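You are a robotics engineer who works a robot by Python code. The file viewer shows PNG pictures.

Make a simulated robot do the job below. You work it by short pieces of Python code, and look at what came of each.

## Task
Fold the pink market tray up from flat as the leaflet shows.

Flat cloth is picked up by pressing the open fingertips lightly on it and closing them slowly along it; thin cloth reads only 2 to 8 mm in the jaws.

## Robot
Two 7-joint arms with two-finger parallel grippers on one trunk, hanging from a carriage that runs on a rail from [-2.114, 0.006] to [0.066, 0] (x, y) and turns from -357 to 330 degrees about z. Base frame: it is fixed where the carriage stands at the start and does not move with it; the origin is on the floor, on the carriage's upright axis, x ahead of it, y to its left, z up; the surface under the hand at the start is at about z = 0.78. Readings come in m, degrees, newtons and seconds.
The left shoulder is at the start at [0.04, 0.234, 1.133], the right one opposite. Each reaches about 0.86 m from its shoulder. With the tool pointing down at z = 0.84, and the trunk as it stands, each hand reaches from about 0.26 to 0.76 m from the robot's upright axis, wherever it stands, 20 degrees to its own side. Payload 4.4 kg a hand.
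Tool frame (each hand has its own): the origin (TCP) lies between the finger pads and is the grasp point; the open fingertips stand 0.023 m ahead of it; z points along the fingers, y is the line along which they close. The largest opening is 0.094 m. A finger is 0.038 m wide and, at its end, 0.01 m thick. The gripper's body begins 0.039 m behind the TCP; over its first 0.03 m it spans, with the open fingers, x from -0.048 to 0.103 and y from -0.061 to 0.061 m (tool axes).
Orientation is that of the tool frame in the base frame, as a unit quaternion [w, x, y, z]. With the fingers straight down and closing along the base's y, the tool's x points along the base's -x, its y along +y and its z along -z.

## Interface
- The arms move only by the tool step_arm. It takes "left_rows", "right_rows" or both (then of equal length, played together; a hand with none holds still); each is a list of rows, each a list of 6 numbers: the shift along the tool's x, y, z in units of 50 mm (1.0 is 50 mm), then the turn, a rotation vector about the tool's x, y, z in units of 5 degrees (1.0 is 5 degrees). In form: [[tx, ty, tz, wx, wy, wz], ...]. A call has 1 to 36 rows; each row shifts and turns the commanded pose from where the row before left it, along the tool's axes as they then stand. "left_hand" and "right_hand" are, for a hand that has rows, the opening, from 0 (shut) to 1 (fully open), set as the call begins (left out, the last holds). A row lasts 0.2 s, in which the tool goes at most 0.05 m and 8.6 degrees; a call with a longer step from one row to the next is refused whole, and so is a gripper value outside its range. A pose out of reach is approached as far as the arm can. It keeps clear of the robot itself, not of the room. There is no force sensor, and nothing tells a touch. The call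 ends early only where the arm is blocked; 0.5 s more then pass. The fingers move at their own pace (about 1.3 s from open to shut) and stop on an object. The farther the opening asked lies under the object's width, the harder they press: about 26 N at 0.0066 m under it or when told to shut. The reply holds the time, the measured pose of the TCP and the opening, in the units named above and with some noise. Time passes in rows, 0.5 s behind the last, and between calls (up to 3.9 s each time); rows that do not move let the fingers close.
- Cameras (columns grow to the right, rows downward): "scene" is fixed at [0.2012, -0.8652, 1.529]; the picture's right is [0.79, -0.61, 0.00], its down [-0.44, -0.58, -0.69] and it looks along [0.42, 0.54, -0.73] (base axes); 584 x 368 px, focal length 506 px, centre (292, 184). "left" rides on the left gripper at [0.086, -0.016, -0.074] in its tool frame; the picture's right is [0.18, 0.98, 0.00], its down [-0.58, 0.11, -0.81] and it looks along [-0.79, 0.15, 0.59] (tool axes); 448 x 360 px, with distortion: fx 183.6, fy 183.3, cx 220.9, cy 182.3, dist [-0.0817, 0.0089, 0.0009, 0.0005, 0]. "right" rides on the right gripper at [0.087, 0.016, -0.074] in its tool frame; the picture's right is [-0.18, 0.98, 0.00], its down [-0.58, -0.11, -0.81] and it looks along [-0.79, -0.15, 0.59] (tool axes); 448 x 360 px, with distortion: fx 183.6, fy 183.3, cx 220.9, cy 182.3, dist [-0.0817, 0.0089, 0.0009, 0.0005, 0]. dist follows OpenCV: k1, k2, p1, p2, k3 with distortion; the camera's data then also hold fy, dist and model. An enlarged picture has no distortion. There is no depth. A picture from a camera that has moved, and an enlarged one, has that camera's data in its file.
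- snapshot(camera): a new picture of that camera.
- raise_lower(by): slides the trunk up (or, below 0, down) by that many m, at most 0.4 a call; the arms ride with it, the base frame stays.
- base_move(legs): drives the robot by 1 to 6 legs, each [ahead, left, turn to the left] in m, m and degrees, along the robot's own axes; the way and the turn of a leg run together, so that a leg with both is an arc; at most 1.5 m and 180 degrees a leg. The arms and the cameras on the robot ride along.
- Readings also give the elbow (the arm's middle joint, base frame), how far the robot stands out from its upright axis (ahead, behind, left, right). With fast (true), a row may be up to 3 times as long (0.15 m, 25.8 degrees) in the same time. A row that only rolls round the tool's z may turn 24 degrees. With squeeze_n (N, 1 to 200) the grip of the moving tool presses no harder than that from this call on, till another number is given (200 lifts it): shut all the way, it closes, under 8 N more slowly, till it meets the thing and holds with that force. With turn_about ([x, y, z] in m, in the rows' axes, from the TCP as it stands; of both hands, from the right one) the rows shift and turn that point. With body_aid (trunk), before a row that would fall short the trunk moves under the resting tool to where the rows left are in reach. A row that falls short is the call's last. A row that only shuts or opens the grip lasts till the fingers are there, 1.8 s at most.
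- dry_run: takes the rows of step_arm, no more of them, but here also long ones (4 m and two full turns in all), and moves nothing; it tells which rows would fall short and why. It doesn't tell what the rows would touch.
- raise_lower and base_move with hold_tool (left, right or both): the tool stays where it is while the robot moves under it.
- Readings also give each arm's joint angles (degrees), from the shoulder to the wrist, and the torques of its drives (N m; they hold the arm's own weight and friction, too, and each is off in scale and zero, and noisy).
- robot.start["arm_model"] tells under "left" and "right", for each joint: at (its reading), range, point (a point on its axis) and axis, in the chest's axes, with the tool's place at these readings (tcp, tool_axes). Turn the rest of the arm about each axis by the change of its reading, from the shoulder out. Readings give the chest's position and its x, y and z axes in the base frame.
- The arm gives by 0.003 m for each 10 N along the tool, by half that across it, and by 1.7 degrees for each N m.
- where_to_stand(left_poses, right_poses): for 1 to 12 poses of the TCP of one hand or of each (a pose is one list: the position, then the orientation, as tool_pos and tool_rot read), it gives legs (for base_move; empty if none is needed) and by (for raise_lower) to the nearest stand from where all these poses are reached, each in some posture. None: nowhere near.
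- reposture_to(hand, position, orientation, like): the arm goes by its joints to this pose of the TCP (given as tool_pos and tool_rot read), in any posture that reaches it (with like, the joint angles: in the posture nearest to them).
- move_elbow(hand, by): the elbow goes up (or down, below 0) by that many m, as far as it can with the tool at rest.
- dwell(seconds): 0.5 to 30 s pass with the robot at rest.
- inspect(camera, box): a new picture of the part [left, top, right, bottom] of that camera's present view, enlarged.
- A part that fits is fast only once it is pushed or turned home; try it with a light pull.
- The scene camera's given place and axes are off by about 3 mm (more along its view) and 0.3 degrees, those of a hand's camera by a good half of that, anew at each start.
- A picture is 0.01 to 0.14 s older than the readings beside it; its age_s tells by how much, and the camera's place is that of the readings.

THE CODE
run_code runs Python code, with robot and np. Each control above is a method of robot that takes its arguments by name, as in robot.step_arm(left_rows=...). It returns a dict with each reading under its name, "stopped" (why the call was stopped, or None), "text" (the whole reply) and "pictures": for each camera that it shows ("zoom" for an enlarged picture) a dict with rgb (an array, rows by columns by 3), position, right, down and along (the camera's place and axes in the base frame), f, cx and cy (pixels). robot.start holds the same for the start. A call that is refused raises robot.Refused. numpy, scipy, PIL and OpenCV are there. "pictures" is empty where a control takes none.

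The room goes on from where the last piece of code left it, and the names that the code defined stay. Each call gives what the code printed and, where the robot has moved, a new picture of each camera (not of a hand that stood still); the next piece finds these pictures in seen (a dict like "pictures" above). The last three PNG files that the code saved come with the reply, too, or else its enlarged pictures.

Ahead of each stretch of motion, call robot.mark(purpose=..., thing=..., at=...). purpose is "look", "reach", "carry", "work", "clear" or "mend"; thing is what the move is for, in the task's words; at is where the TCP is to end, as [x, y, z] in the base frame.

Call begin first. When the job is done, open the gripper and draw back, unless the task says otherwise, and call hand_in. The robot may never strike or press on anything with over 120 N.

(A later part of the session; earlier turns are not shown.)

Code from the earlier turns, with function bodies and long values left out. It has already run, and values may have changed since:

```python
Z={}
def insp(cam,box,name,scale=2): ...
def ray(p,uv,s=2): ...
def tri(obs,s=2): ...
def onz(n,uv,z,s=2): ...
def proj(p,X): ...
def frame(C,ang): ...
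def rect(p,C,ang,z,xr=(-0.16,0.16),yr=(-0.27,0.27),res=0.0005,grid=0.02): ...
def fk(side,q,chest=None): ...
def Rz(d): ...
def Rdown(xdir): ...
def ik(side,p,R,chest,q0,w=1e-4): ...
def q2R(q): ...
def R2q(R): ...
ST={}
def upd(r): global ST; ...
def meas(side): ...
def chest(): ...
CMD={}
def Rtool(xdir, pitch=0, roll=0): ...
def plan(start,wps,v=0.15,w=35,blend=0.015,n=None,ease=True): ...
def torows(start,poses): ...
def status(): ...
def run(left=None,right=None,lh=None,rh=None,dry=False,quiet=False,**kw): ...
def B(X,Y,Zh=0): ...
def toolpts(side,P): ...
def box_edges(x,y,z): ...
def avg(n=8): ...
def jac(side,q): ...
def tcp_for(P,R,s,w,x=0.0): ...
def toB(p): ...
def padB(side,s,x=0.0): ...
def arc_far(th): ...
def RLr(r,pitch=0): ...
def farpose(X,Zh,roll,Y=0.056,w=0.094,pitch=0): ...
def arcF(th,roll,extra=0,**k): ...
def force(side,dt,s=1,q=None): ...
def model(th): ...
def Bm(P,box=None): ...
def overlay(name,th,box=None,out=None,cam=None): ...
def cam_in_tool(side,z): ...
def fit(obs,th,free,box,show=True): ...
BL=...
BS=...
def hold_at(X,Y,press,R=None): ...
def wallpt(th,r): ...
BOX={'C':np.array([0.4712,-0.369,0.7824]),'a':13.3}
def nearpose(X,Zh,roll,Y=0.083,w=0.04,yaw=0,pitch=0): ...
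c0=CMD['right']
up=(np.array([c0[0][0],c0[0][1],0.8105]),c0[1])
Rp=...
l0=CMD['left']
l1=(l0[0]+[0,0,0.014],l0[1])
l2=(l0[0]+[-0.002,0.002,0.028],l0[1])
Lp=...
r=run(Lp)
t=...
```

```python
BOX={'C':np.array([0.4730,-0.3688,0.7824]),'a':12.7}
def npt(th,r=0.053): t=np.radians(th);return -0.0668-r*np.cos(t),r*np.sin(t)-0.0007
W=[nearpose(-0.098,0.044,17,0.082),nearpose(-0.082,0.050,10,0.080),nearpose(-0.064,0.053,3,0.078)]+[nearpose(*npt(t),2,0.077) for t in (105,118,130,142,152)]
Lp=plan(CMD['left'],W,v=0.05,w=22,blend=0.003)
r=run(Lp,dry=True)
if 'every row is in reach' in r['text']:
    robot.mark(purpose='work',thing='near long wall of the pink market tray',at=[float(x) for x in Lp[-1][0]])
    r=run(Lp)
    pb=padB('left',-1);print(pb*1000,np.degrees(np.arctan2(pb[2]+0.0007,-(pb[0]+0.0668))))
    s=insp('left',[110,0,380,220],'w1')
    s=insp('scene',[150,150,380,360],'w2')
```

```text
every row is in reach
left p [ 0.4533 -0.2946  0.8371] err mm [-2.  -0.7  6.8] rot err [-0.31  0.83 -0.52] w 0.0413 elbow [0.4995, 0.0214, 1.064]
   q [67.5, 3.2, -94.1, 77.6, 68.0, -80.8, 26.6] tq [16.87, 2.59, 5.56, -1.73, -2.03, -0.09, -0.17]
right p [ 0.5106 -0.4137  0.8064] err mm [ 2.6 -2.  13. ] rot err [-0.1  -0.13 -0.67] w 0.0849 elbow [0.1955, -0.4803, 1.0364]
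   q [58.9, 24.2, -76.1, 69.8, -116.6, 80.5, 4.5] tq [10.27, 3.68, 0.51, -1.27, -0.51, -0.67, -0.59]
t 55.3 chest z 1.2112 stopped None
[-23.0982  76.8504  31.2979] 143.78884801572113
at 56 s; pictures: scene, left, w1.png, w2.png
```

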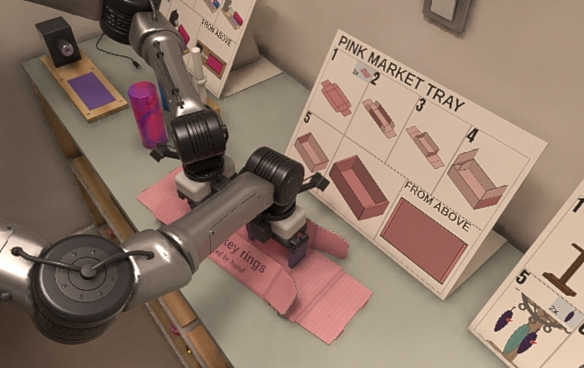

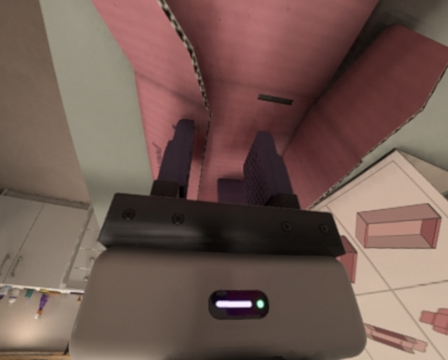

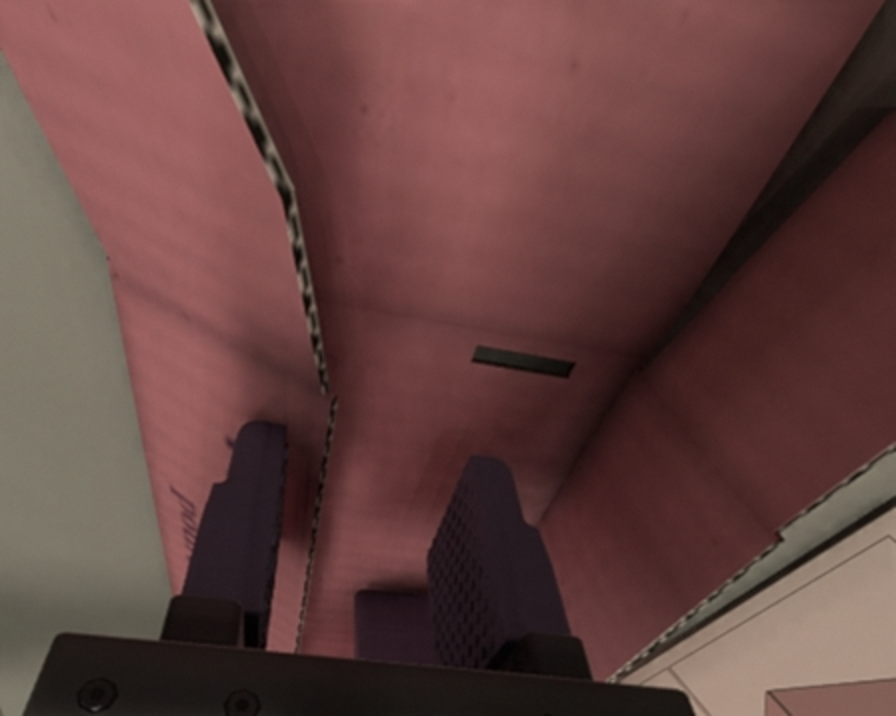

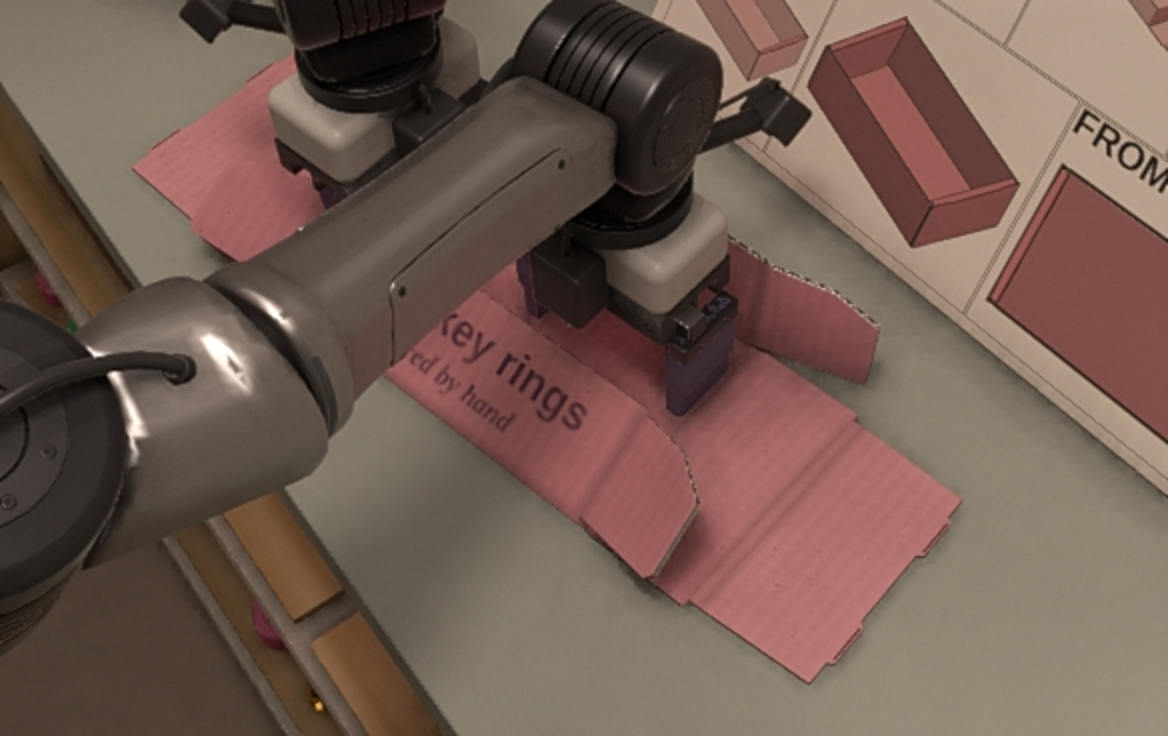

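```python
W=[nearpose(*npt(t),2,0.077) for t in (140,128,115,102,90)]+[nearpose(-0.083,0.053,2,0.078),nearpose(-0.091,0.060,1,0.082),nearpose(-0.095,0.074,0,0.09)]
Lp=[CMD['left']]*3+plan(CMD['left'],W,v=0.07,w=22,blend=0.003)
robot.mark(purpose='clear',thing='near long wall of the pink market tray',at=[float(x) for x in Lp[-1][0]])
r=run(Lp)
s=insp('left',[110,0,380,220],'w1')
s=insp('scene',[150,150,380,360],'w2')
```

```text
left p [ 0.3811 -0.2965  0.8797] err mm [1.1 1.  0.3] rot err [-0.16 -0.02 -0.36] w 0.0398 elbow [0.4972, 0.0076, 1.0763]
   q [68.7, 1.1, -93.0, 88.5, 68.6, -86.3, 38.3] tq [17.33, -3.52, 9.28, 3.52, -0.07, 0.13, -0.1]
right p [ 0.5108 -0.4137  0.8064] err mm [ 2.8 -2.  13. ] rot err [-0.11 -0.01 -0.56] w 0.0849 elbow [0.1994, -0.4774, 1.0373]
   q [58.9, 24.2, -76.2, 69.7, -116.6, 80.5, 4.4] tq [10.73, 2.73, 0.89, -1.09, -0.63, -0.93, -0.48]
t 60.0 chest z 1.2105 stopped None
at 60 s; pictures: scene, left, w1.png, w2.png
```

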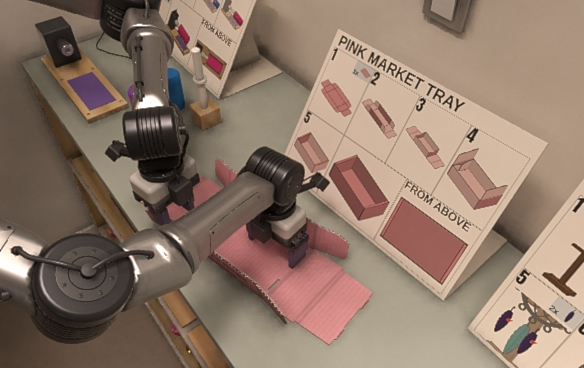

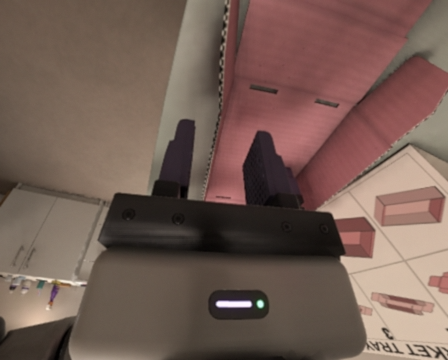

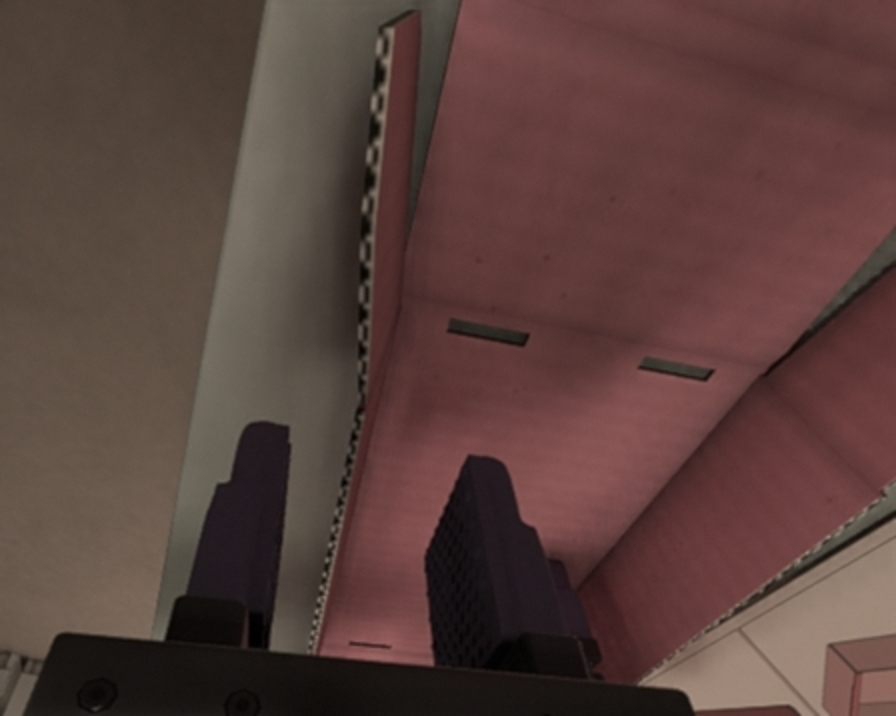

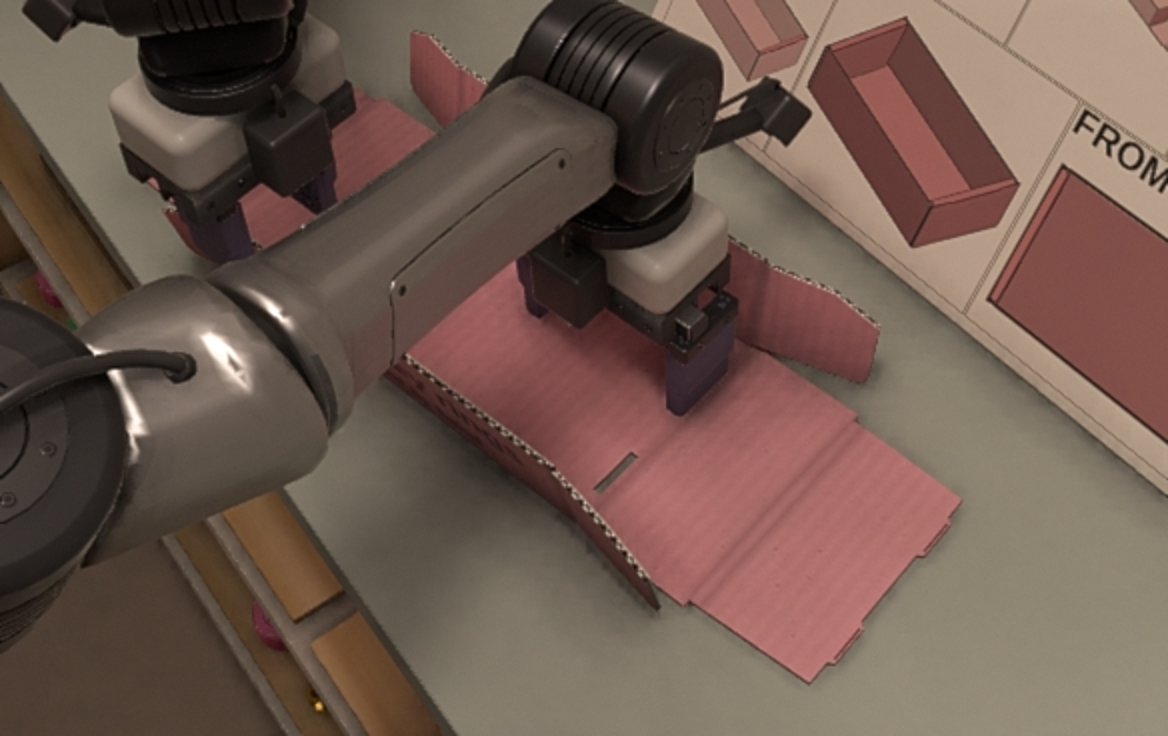

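```python
t,b=fit([('w1','slotNL',3,(529,334)),('w1','slotNL',2,(450,319)),('w1','slotFL',3,(646,356)),('w1','slotFL',2,(715,369)),('w1','N',1,(361,400)),('w1','NL',3,(387,28)),('w1','F',1,(885,493)),('w1','slotNR',0,(391,647))],{'F':80,'N':80,'NL':-10},['x','y','z','a','F','N','NL'],BL)
t,b=fit([('w2','slotNR',3,(636,456)),('w2','slotNR',2,(599,492)),('w2','IR',1,(962,501)),('w2','IR',2,(809,682)),('w2','ER',1,(857,416)),('w2','FR',3,(879,326)),('w2','N',2,(555,467)),('w2','NR',3,(645,574)),('w2','FL',3,(413,32))],{'F':82,'FR':-18,'N':80,'NR':-10,'FL':-18},['x','y','a','F','FR','N','NR'],BS)
def tipL(X,Y,Zh): return (B(X,Y,Zh+0.023),Rtool(90+BOX['a']))
EAR=[(0.0815,0.159),(0.0598,0.160),(0.0375,0.149),(0.023,0.1245),(0.020,0.109),(0.027,0.0934),(0.033,0.088)]
Lp=plan(CMD['left'],[tipL(-0.102,0.135,0.074),tipL(-0.108,0.158,0.045),tipL(-0.105,0.159,0.016)],v=0.085,blend=0.012)
Lp2=plan(Lp[-1],[tipL(-x,y,0.015) for x,y in EAR],v=0.06,blend=0.006)
r=run(Lp+Lp2,dry=True);print(len(Lp),len(Lp2))
```

```text
{'F': np.float64(79.9), 'N': np.float64(77.5), 'NL': np.float64(-9.8)} {'C': array([ 0.4771, -0.3705,  0.7763]), 'a': np.float64(12.398969340911906)} res [ 1.4 -1.8  3.9 -2.  -1.7 -1.  -2.8 -0.4 -1.3  5.3  0.  -1.  -0.   1.6  1.4 -3.8]
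{'F': np.float64(81.9), 'FR': np.float64(-19.1), 'N': np.float64(79.8), 'NR': np.float64(-9.3), 'FL': -18} {'C': array([ 0.4748, -0.3671,  0.782 ]), 'a': np.float64(12.314156478056537)} res [ 0.2 -0.2  0.3  0.6  0.  -1.1 -1.5  2.2 -0.4 -1.9  0.5  0.2 -1.8 -2.7  3.1  3.5 -0.5 -2.2]
every row is in reach
10 14
at 60 s; pictures: scene
```

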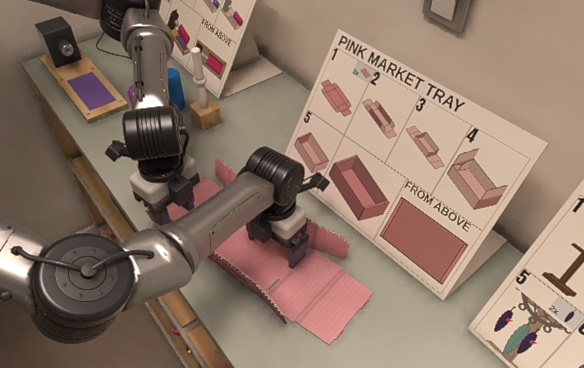

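```python
BOX={'C':np.array([0.4748,-0.3685,0.7824]),'a':12.4}
Lp=plan(CMD['left'],[tipL(-0.102,0.135,0.075),tipL(-0.110,0.158,0.055),tipL(-0.106,0.159,0.016)],v=0.08,blend=0.012)
Lp2=plan(Lp[-1],[tipL(-x,y,0.015) for x,y in EAR],v=0.06,blend=0.006)
robot.mark(purpose='work',thing='near left ear of the pink market tray',at=[float(x) for x in Lp2[-1][0]])
r=run(Lp+Lp2,lh=0.0)
print(padB('left',-1)*1000)
s=insp('left',[90,0,380,230],'w1')
s=insp('scene',[130,130,300,290],'w2')
```

```text
left p [ 0.4274 -0.2889  0.8214] err mm [3.7 0.7 1. ] rot err [-0.23 -0.11  0.1 ] w 0.0 elbow [0.4957, 0.028, 1.052]
   q [65.9, 3.1, -96.1, 80.8, 66.8, -79.4, 30.9] tq [17.67, -2.92, 9.19, 4.2, 0.16, 0.03, -0.13]
right p [ 0.5153 -0.4139  0.8052] err mm [ 7.3 -2.2 11.8] rot err [ 0.05 -0.46 -0.44] w 0.0852 elbow [0.1974, -0.4763, 1.0354]
   q [59.0, 24.0, -76.1, 69.3, -116.6, 80.3, 4.0] tq [8.88, 3.14, 0.01, 0.18, 0.21, 0.46, -0.35]
t 65.8 chest z 1.2089 stopped None
[-29.1795  87.8211  16.0002]
at 66 s; pictures: scene, right, left, w1.png, w2.png
```

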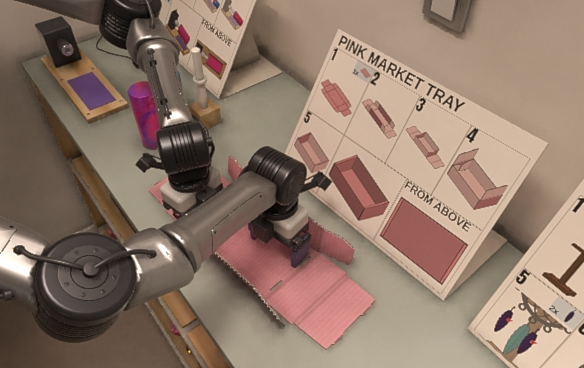

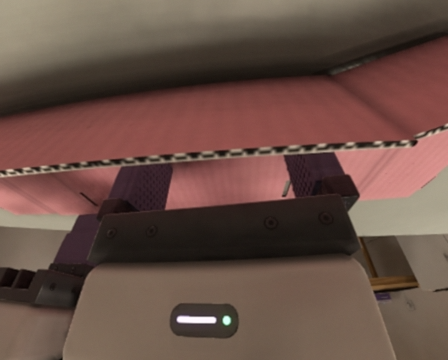

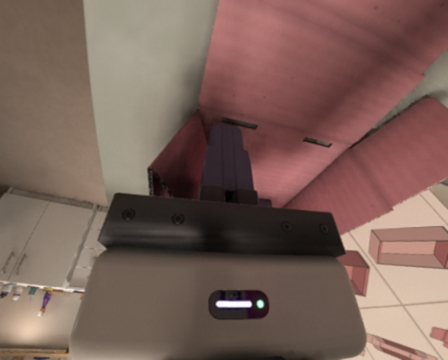

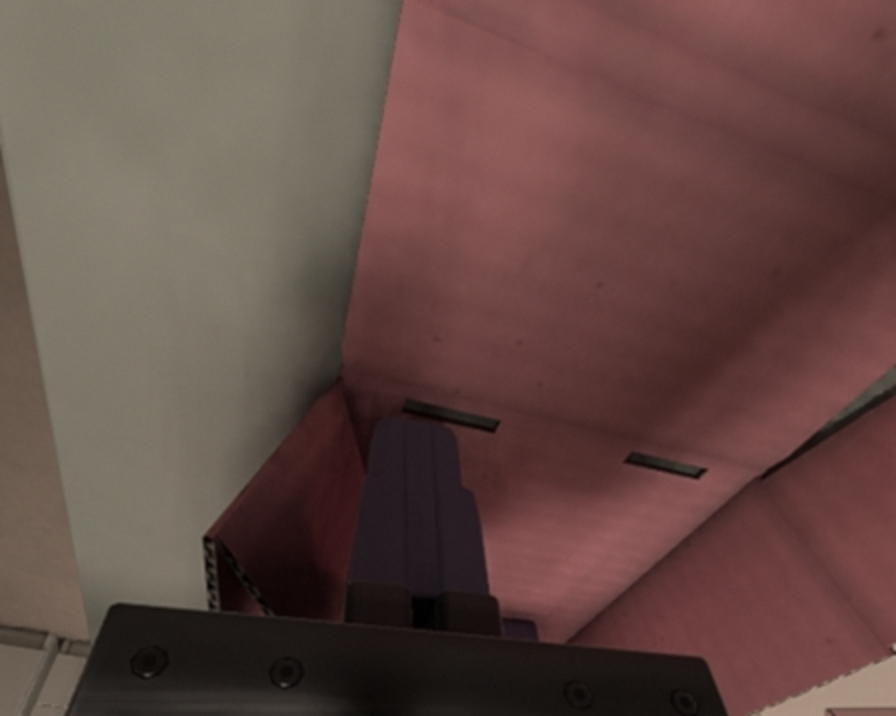

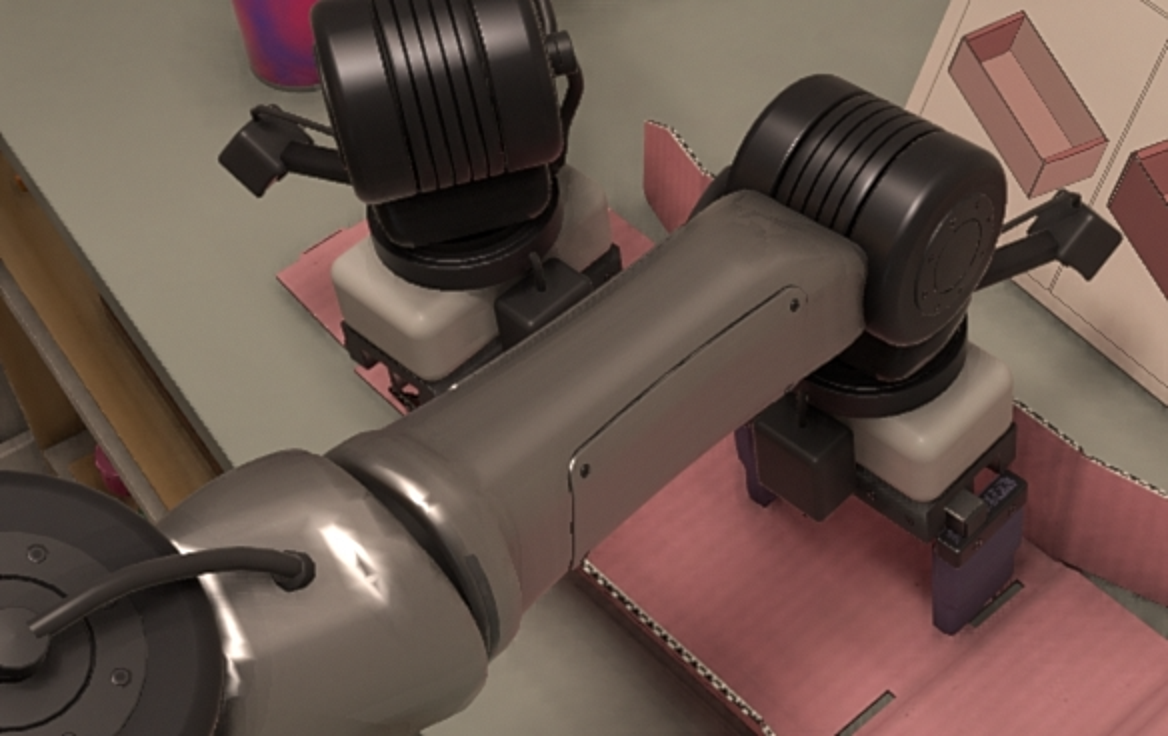

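```python
t,b=fit([('w1','slotNL',3,(501,421)),('w1','slotNL',2,(407,399)),('w1','slotFL',3,(631,452)),('w1','slotFL',2,(708,470)),('w1','N',1,(209,539)),('w1','F',1,(893,651))],{'F':80,'N':80,'NL':130},['x','y','z','a','F','N'],BL)
overlay('w1',t,b)
s=insp('scene',[200,200,400,365],'w3')
```

```text
{'F': np.float64(81.7), 'N': np.float64(70.3), 'NL': 130} {'C': array([ 0.4888, -0.3765,  0.7779]), 'a': np.float64(8.538690644272142)} res [-0.5 -0.1  1.7  1.1  0.3 -1.4 -1.7 -2.4 -0.   0.1  0.1  2.1]
at 66 s; pictures: w1o.png, w3.png
```

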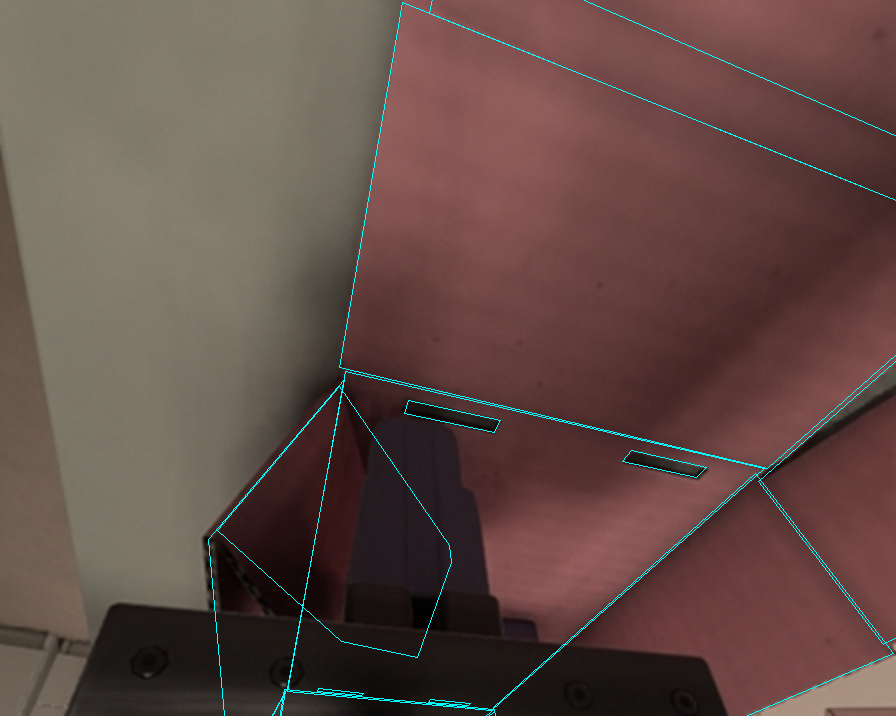

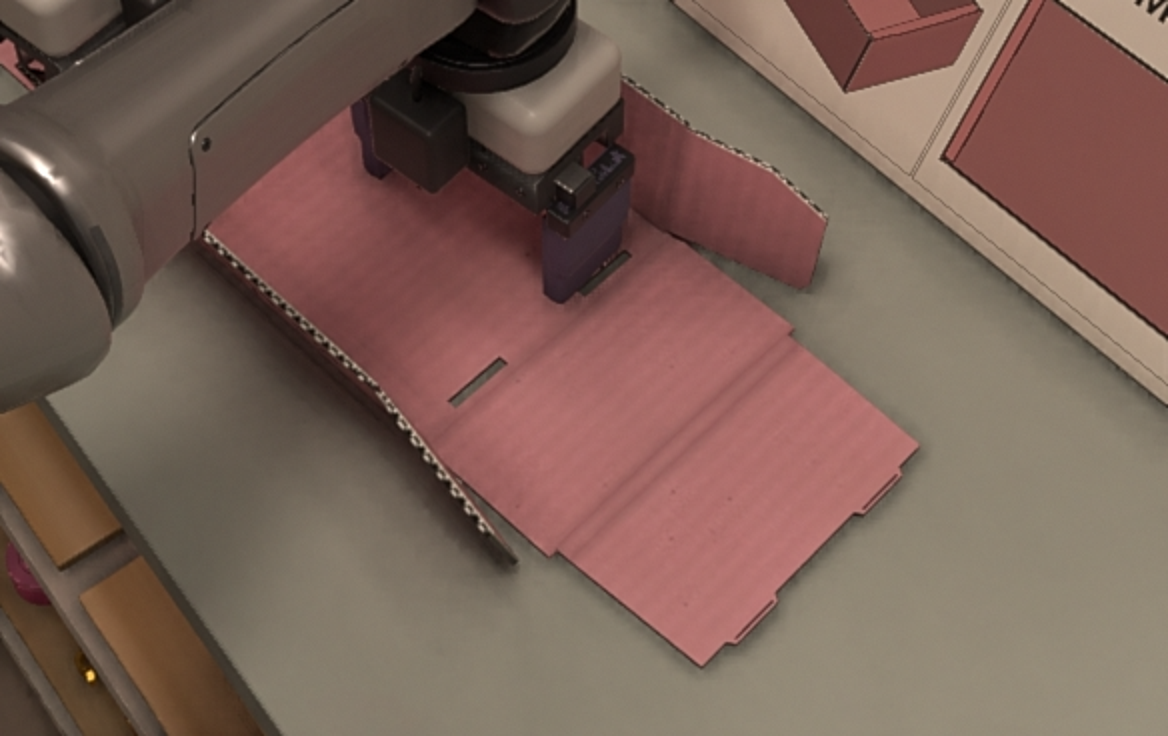

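```python
t,bs=fit([('w3','slotNR',3,(507,362)),('w3','slotNR',2,(454,407)),('w3','slotFR',2,(632,256)),('w3','IR',1,(920,446)),('w3','IR',2,(702,665)),('w3','ER',1,(795,330)),('w3','FR',3,(826,217)),('w3','N',2,(379,389))],{'F':82,'FR':-18,'N':72},['x','y','a','F','FR','N'],BS)
BOX={'C':np.array([0.4868,-0.3748,0.7824]),'a':8.5}
OBS={'bottle':(np.array([0.465,-0.018,0.78]),0.927,0.028),'post':(np.array([0.609,-0.005,0.78]),0.951,0.008),'blue':(np.array([0.56,0.08,0.78]),0.89,0.025)}
def clear(side,poses,q=None,step=2,show=True):
    q=np.array(ST[side+'_joint angles']) if q is None else q;ch=chest();worst={}
    for p,R in poses[::step]+[poses[-1]]:
        q,e=ik(side,p,R,ch,q);P=fk(side,q,ch)[2]
        S=[(P[3]+(P[5]-P[3])*u,0.045) for u in np.linspace(0,1,14)]+[(P[3],0.07),(P[5],0.055)]+[(P[1]+(P[3]-P[1])*u,0.055) for u in np.linspace(0,1,8)]
        S+=[(p+R@np.array([0.088,-0.016 if side=='left' else 0.016,-0.076]),0.022),(p+R@np.array([0,0,-0.08]),0.055)]
        for k,(c,top,rad) in OBS.items():
            d=min(np.hypot(max(np.linalg.norm((x-c)[:2])-rad,0),max(x[2]-top,0))-rr for x,rr in S)
            if d<worst.get(k,(9,))[0]: worst[k]=(round(d,3),p.round(3),P[3].round(3))
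    if show: print(worst,'q end',q.round(0))
    return q
def earpose(e,r,psi,tilt,Zh):
    # far-left ear: the tool's (-x,-y) finger corner lies on the ear
    R=Rtool(90+BOX['a']+psi,0,-tilt);t=np.radians(e)
    P=B(0.0675-r*np.sin(t),0.105+r*np.cos(t),Zh+0.015)
    return (P-R@np.array([-0.018,-0.0125,0.008]),R)
sweep=[earpose(-22,0.058,0,15,0.008),earpose(0,0.056,0,15,0.008),earpose(15,0.054,1,14,0.008),earpose(30,0.052,5,12,0.009),earpose(45,0.05,12,10,0.010),earpose(60,0.048,20,7,0.011),earpose(75,0.046,30,4,0.012),earpose(90,0.044,40,2,0.012),earpose(105,0.043,51,0,0.012),earpose(120,0.043,62,0,0.012),earpose(135,0.043,74,0,0.012),earpose(152,0.043,86,0,0.012)]
for p,R in sweep: print(toB(p+R@np.array([0,0,0.023])).round(4))
print(toB(CMD['left'][0]))
go=[tipL(-0.032,0.104,0.015),tipL(-0.024,0.128,0.015),tipL(-0.01,0.165,0.015),(B(0.05,0.196,0.036),Rtool(98.5,0,-5)),(B(0.112,0.198,0.034),Rtool(98.5,0,-15)),(B(0.122,0.180,0.033),Rtool(98.5,0,-15))]
Lp=plan(CMD['left'],go,v=0.08,blend=0.012)
Lp2=plan(Lp[-1],sweep,v=0.055,w=35,blend=0.003)
clear('left',Lp+Lp2)
```

```text
{'F': np.float64(83.6), 'FR': np.float64(-19.0), 'N': np.float64(71.6)} {'C': array([ 0.4849, -0.3724,  0.782 ]), 'a': np.float64(8.145735481142303)} res [ 0.4  0.9  2.7 -0.1 -0.7 -0.8  0.9 -0.1  0.8  4.5 -1.4 -2.9 -0.  -0.  -2.7 -2.4]
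[0.0974 0.1768 0.0053]
[0.0757 0.179  0.0053]
[0.0617 0.1753 0.0054]
[0.049  0.1688 0.0067]
[0.0379 0.16   0.0081]
[0.0297 0.1495 0.0096]
[0.024  0.1382 0.0112]
[0.0211 0.1265 0.0116]
[0.0198 0.1149 0.012 ]
[0.0202 0.103  0.012 ]
[0.0232 0.0916 0.012 ]
[0.0302 0.0808 0.012 ]
[-0.0498  0.0936  0.038 ]
{'bottle': (np.float64(0.024), array([ 0.511, -0.173,  0.818]), array([0.542, 0.145, 1.065])), 'post': (np.float64(0.022), array([ 0.571, -0.167,  0.816]), array([0.541, 0.146, 1.062])), 'blue': (np.float64(0.091), array([ 0.496, -0.279,  0.817]), array([0.502, 0.041, 1.044]))} q end [ 63.   4. -87.  69.  65. -81.  98.]
at 66 s; pictures: none, as the robot has not moved
```

```python
robot.mark(purpose='reach',thing='far left ear of the pink market tray',at=[float(x) for x in Lp[-1][0]])
r=upd(robot.move_elbow(hand='left',by=0.07));status()
clear('left',Lp+Lp2)
r=run(Lp,dry=True)
if 'every row is in reach' in r['text']:
    r=run(Lp)
    s=insp('left',[30,30,330,230],'w1')
    s=insp('scene',[130,100,330,290],'w2')
```

```text
left p [ 0.4258 -0.289   0.8203] err mm [ 2.1  0.6 -0.1] rot err [-0.29 -0.36  0.1 ] w 0.0 elbow [0.506, -0.004, 1.1212]
   q [78.5, -0.5, -114.2, 80.7, 81.3, -64.7, 35.3] tq [18.44, -1.23, 9.04, 1.49, 0.02, 0.05, -0.15]
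right p [ 0.5152 -0.4138  0.8052] err mm [ 7.2 -2.1 11.8] rot err [ 0.05 -0.46 -0.33] w 0.0852 elbow [0.2008, -0.4763, 1.0359]
   q [58.9, 24.0, -76.1, 69.0, -116.6, 80.1, 3.8] tq [9.01, 3.46, -0.07, 0.17, 0.21, 0.59, -0.29]
t 66.9 chest z 1.2123 stopped None
{'bottle': (np.float64(0.024), array([ 0.511, -0.173,  0.818]), array([0.56 , 0.111, 1.142])), 'post': (np.float64(0.044), array([ 0.571, -0.167,  0.816]), array([0.558, 0.126, 1.121])), 'blue': (np.float64(0.112), array([ 0.571, -0.167,  0.816]), array([0.558, 0.126, 1.121]))} q end [  78.    1. -113.   69.   87.  -64.  102.]
every row is in reach
left p [ 0.5814 -0.1793  0.8161] err mm [ 0.5 -0.6  0.7] rot err [-0.14 -0.27 -0.38] w 0.0 elbow [0.5526, 0.1143, 1.1152]
   q [76.4, 19.3, -108.1, 71.3, 100.8, -65.5, -6.3] tq [21.39, 0.71, 8.41, 1.25, 0.16, 0.11, -0.07]
right p [ 0.5151 -0.4138  0.8052] err mm [ 7.1 -2.1 11.8] rot err [ 0.05 -0.46 -0.33] w 0.0852 elbow [0.1959, -0.48, 1.033]
   q [59.1, 24.1, -76.1, 69.5, -116.5, 80.4, 4.0] tq [9.26, 3.01, 0.19, 0.07, 0.22, 0.48, -0.36]
t 70.6 chest z 1.2087 stopped None
at 71 s; pictures: scene, left, w1.png, w2.png
```

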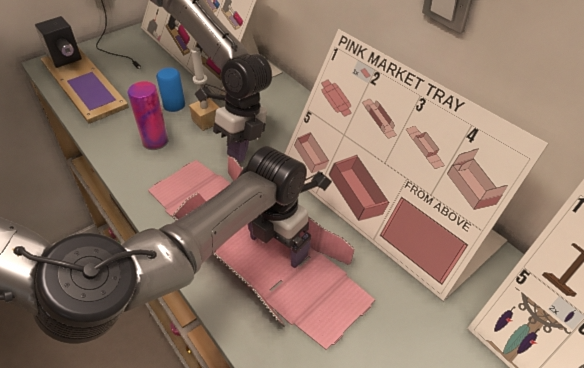

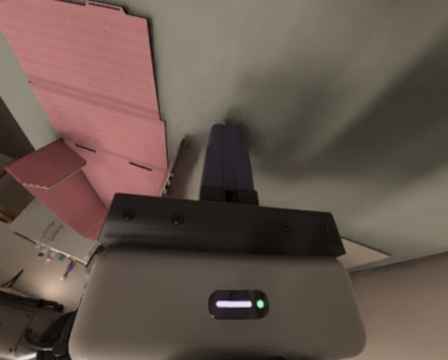

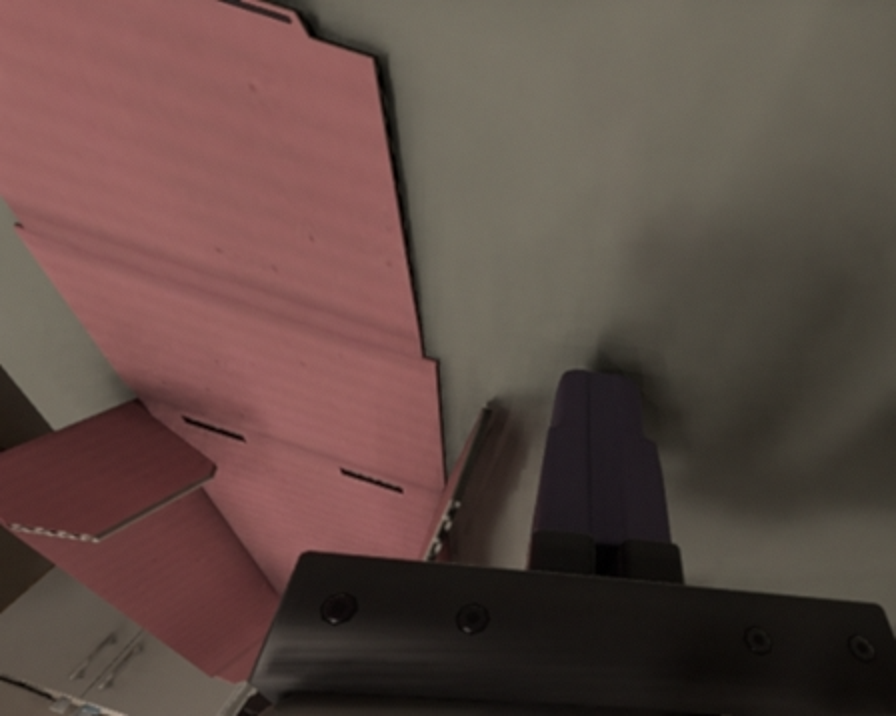

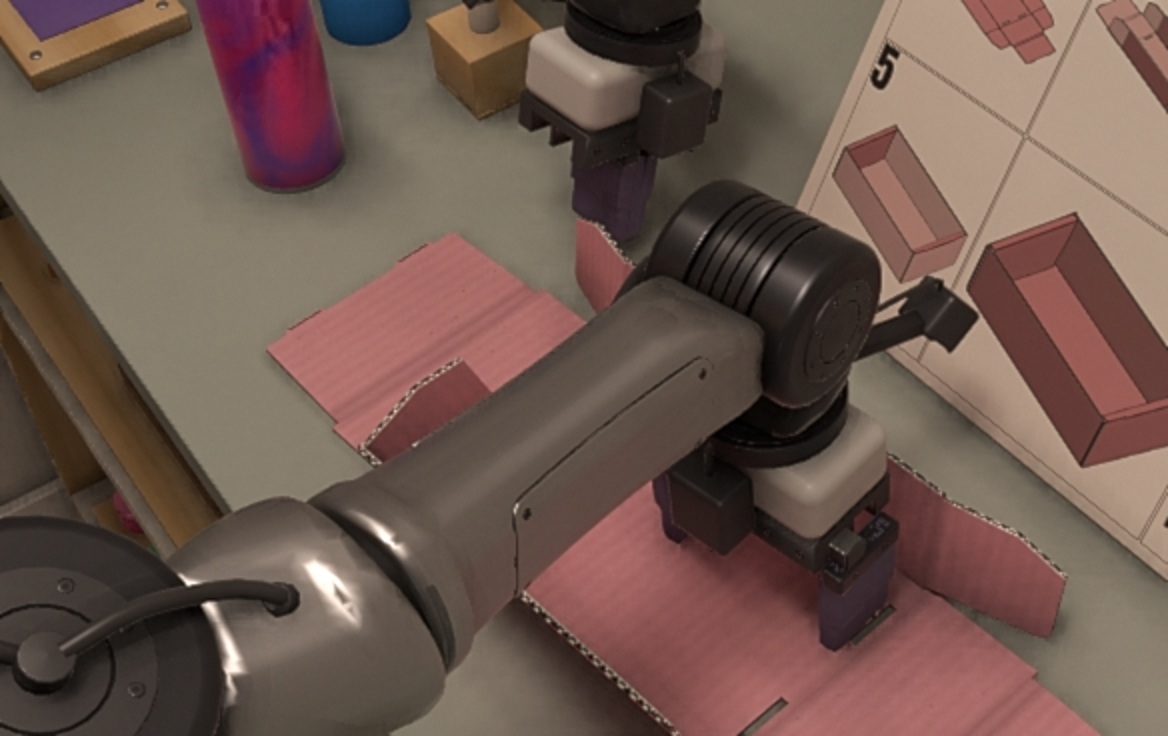

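```python
t,bs=fit([('w2','slotNR',3,(789,703)),('w2','slotFR',2,(894,610)),('w2','IL',1,(454,234)),('w2','IL',2,(268,348)),('w2','EL',1,(543,291)),('w2','EL',2,(333,429)),('w2','ER',1,(1036,672)),('w2','FR',3,(1065,576)),('w2','NL',3,(459,360)),('w2','NL',2,(409,392)),('w2','NL',1,(362,448)),('w2','FL',3,(580,217))],{'F':82,'FR':-18,'N':78,'NL':90,'FL':-18},['x','y','a','F','FR','N','NL','FL'],BS)
overlay('w2',t,bs)
t2,b=fit([('w1','IL',1,(374,57)),('w1','EL',1,(436,360)),('w1','EL',2,(15,224)),('w1','slotFL',2,(402,488)),('w1','slotNL',2,(183,416)),('w1','NL',3,(97,538)),('w1','NL',4,(215,472)),('w1','NL',2,(10,526))],t,['x','y','z','a','N','NL'],BL)
overlay('w1',t2,b)
```

```text
{'F': np.float64(84.8), 'FR': np.float64(-20.3), 'N': np.float64(68.1), 'NL': np.float64(83.9), 'FL': np.float64(-19.8)} {'C': array([ 0.4849, -0.3725,  0.782 ]), 'a': np.float64(7.849213917182392)} res [-1.3  0.2  2.   0.1  0.2 -0.9 -2.1  2.3  0.5 -2.4 -0.8 -1.2  0.7  1.1 -0.1 -0.   0.1 -1.5  3.5 -3.  -2.8  3.7  0.1  0.3]
{'F': np.float64(84.8), 'FR': np.float64(-20.3), 'N': np.float64(70.2), 'NL': np.float64(82.9), 'FL': np.float64(-19.8)} {'C': array([ 0.4845, -0.3766,  0.7784]), 'a': np.float64(8.359498829215047)} res [ 2.3 -2.3 -1.6  2.7  0.7  3.  -2.  -1.1 -1.4 -0.6  1.4 -1.9 -2.2  2.   0.4 -0.7]
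at 71 s; pictures: w2o.png, w1o.png
```

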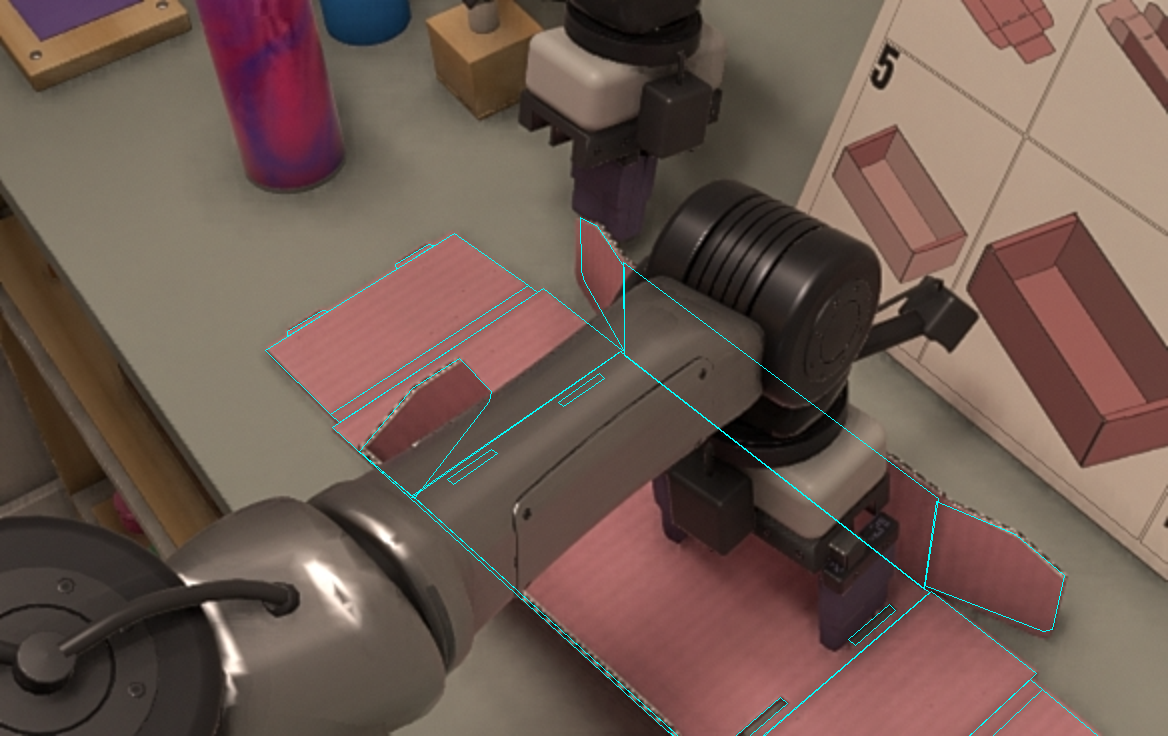

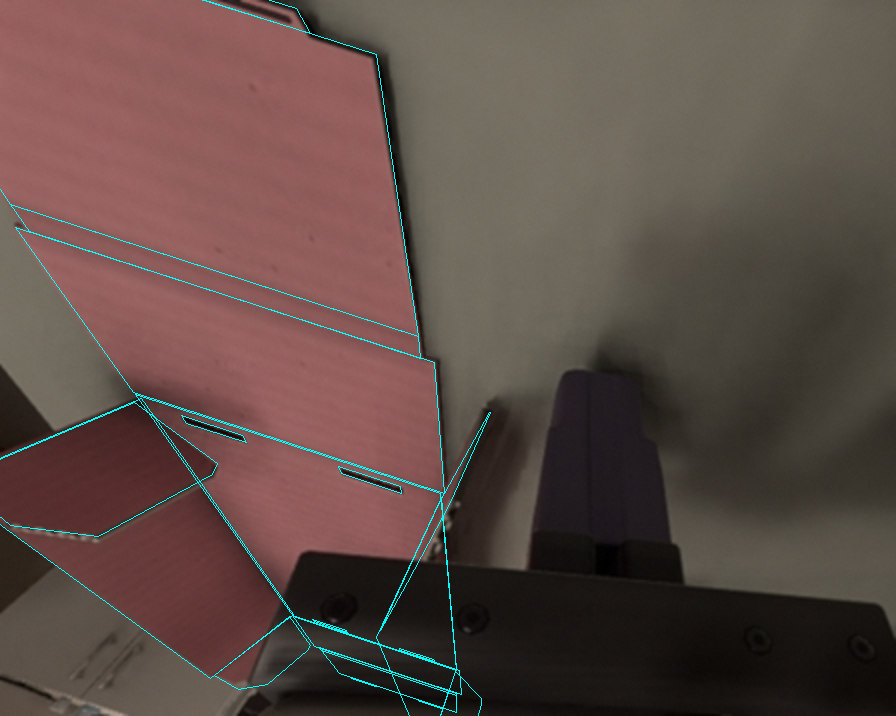

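```python
BOX={'C':np.array([0.4848,-0.3742,0.7824]),'a':8.0}
SW=[(-22,0.058,0,15,0.008),(0,0.056,0,15,0.008),(15,0.054,1,14,0.008),(30,0.052,5,12,0.009),(45,0.05,12,10,0.010),(60,0.048,20,7,0.011),(75,0.046,30,4,0.012),(90,0.044,41,2,0.013),(105,0.043,52,0,0.014),(120,0.043,63,0,0.014),(135,0.043,73,0,0.014),(150,0.043,83,0,0.014),(163,0.043,90,0,0.014)]
Lp2=plan(CMD['left'],[earpose(*x) for x in SW],v=0.055,w=35,blend=0.003)
clear('left',Lp2)
r=run(Lp2,dry=True)
if 'every row is in reach' in r['text']:
    robot.mark(purpose='work',thing='far left ear of the pink market tray',at=[float(x) for x in Lp2[-1][0]])
    r=run(Lp2)
    s=insp('left',[60,0,380,230],'w1')
    s=insp('scene',[130,130,390,360],'w2')
```

```text
{'bottle': (np.float64(0.049), array([ 0.521, -0.195,  0.811]), array([0.552, 0.103, 1.118])), 'post': (np.float64(0.046), array([ 0.578, -0.18 ,  0.815]), array([0.553, 0.113, 1.113])), 'blue': (np.float64(0.125), array([ 0.578, -0.18 ,  0.815]), array([0.553, 0.113, 1.113]))} q end [  77.    1. -111.   67.   86.  -66.  104.]
every row is in reach
left p [ 0.5102 -0.2923  0.8199] err mm [-0.5  1.1  0.5] rot err [ 0.13 -0.22 -0.2 ] w 0.0 elbow [0.5126, 0.0057, 1.1225]
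   q [78.3, 1.3, -112.4, 67.7, 87.1, -65.0, 104.4] tq [21.57, -0.95, 8.41, -0.36, -0.2, 0.14, -0.2]
right p [ 0.5149 -0.4138  0.8052] err mm [ 6.9 -2.1 11.8] rot err [-0.09 -0.24 -0.44] w 0.0852 elbow [0.1978, -0.4814, 1.0327]
   q [59.0, 24.1, -76.1, 69.4, -116.5, 80.3, 3.9] tq [8.9, 3.32, 0.12, 0.15, 0.27, 0.45, -0.29]
t 75.4 chest z 1.2102 stopped None
at 75 s; pictures: scene, left, w1.png, w2.png
```

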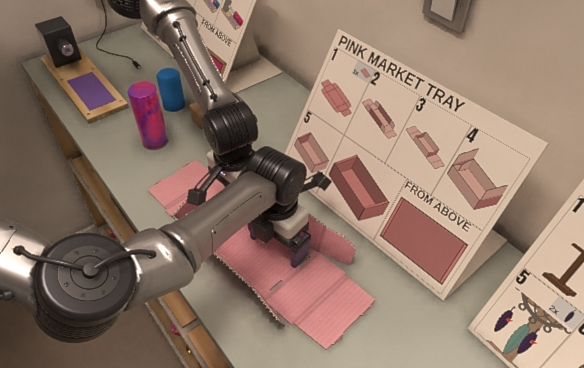

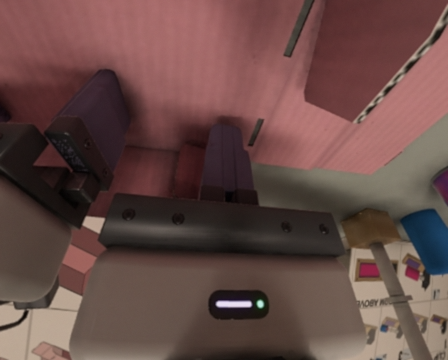

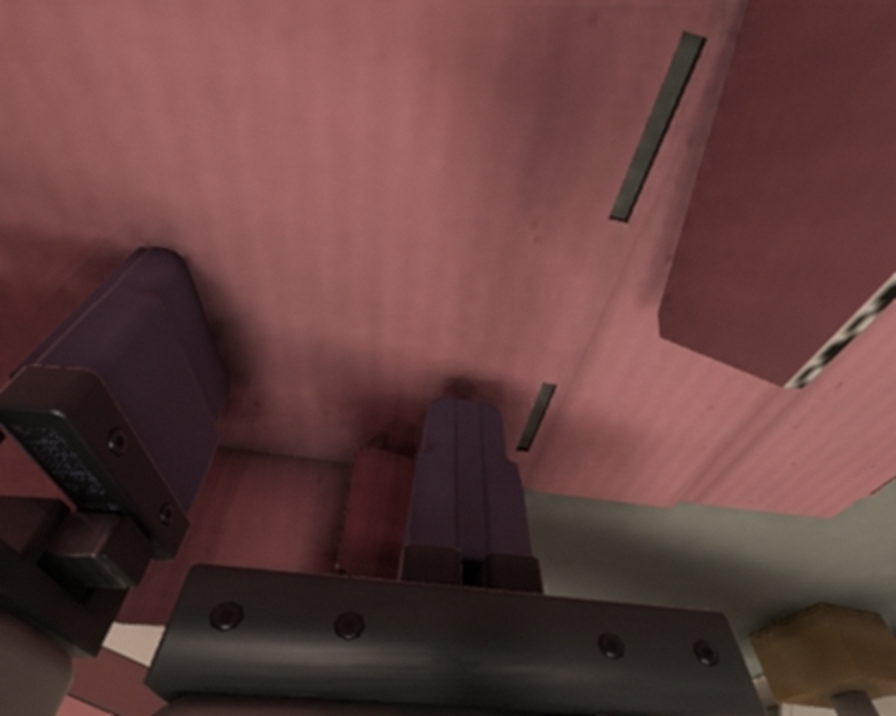

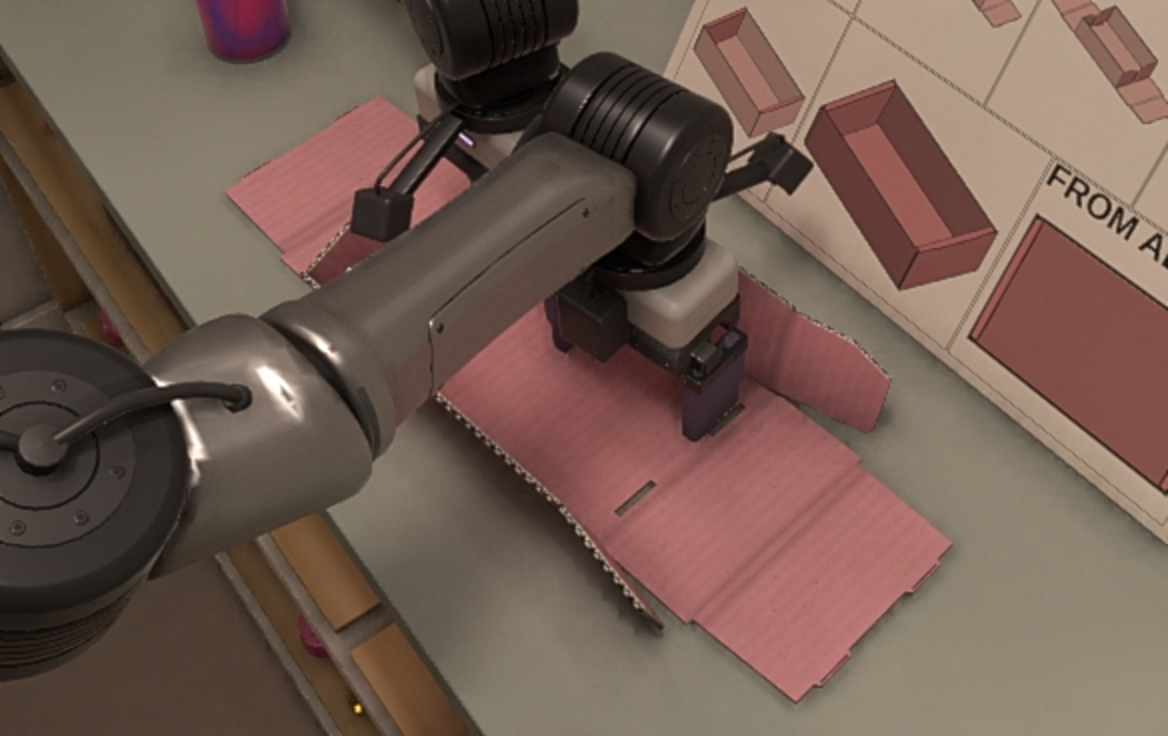

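```python
print('leaflet top-left',tri([('sa',(678,58)),('a3',(775,622))]))
a=BOX['a']
def tip(X,Y,Zh,xd,pitch=0,roll=0):
    R=Rtool(a+xd,pitch,roll); return (B(X,Y,Zh)-R@np.array([0,0,0.023]),R)
m=meas('right')[0];c0=CMD['right']
u1=(np.array([m[0]-0.002,m[1],0.802]),c0[1]);u2=(np.array([m[0],m[1],0.813]),c0[1])
Rp=[u1,u2]+plan(u2,[tip(0.012,-0.11,0.02,-15),tip(-0.02,-0.185,0.02,-50),tip(-0.06,-0.20,0.017,-70,0,-5)],v=0.11,w=38,blend=0.02)
Lp=plan(CMD['left'],[tip(0.015,0.076,0.014,180),tip(-0.012,0.074,0.014,180),tip(-0.020,0.068,0.014,180),tip(-0.018,0.048,0.014,180)],v=0.045,blend=0.005)
print(len(Lp),len(Rp))
r=run(Lp,Rp,dry=True)
if 'every row is in reach' in r['text']:
    robot.mark(purpose='reach',thing='near right ear of the pink market tray',at=[float(x) for x in Rp[-1][0]])
    r=run(Lp,Rp,rh=0.0)
    s=insp('left',[60,0,380,230],'w1')
    s=insp('scene',[130,130,390,360],'w2')
```

```text
leaflet top-left (array([ 0.7917, -0.2402,  1.0445]), array([0.001, 0.001]))
11 15
every row is in reach
left p [ 0.4598 -0.3282  0.8211] err mm [-0.5  1.   1.7] rot err [ 0.13 -0.22 -0.32] w 0.0 elbow [0.4898, -0.0286, 1.1163]
   q [77.6, -5.4, -112.3, 65.5, 86.8, -66.0, 109.0] tq [19.64, -2.48, 8.35, 0.45, 0.1, 0.01, -0.15]
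right p [ 0.4506 -0.5829  0.825 ] err mm [-0.8 -1.4  2.7] rot err [-0.17  0.03 -0.07] w 0.0 elbow [0.1241, -0.532, 1.0433]
   q [55.1, 38.2, -62.8, 65.3, -113.3, 78.2, 56.8] tq [21.61, 5.87, 6.93, 2.27, -0.02, -0.17, -0.13]
t 79.5 chest z 1.2079 stopped None
at 80 s; pictures: scene, right, left, w1.png, w2.png
```

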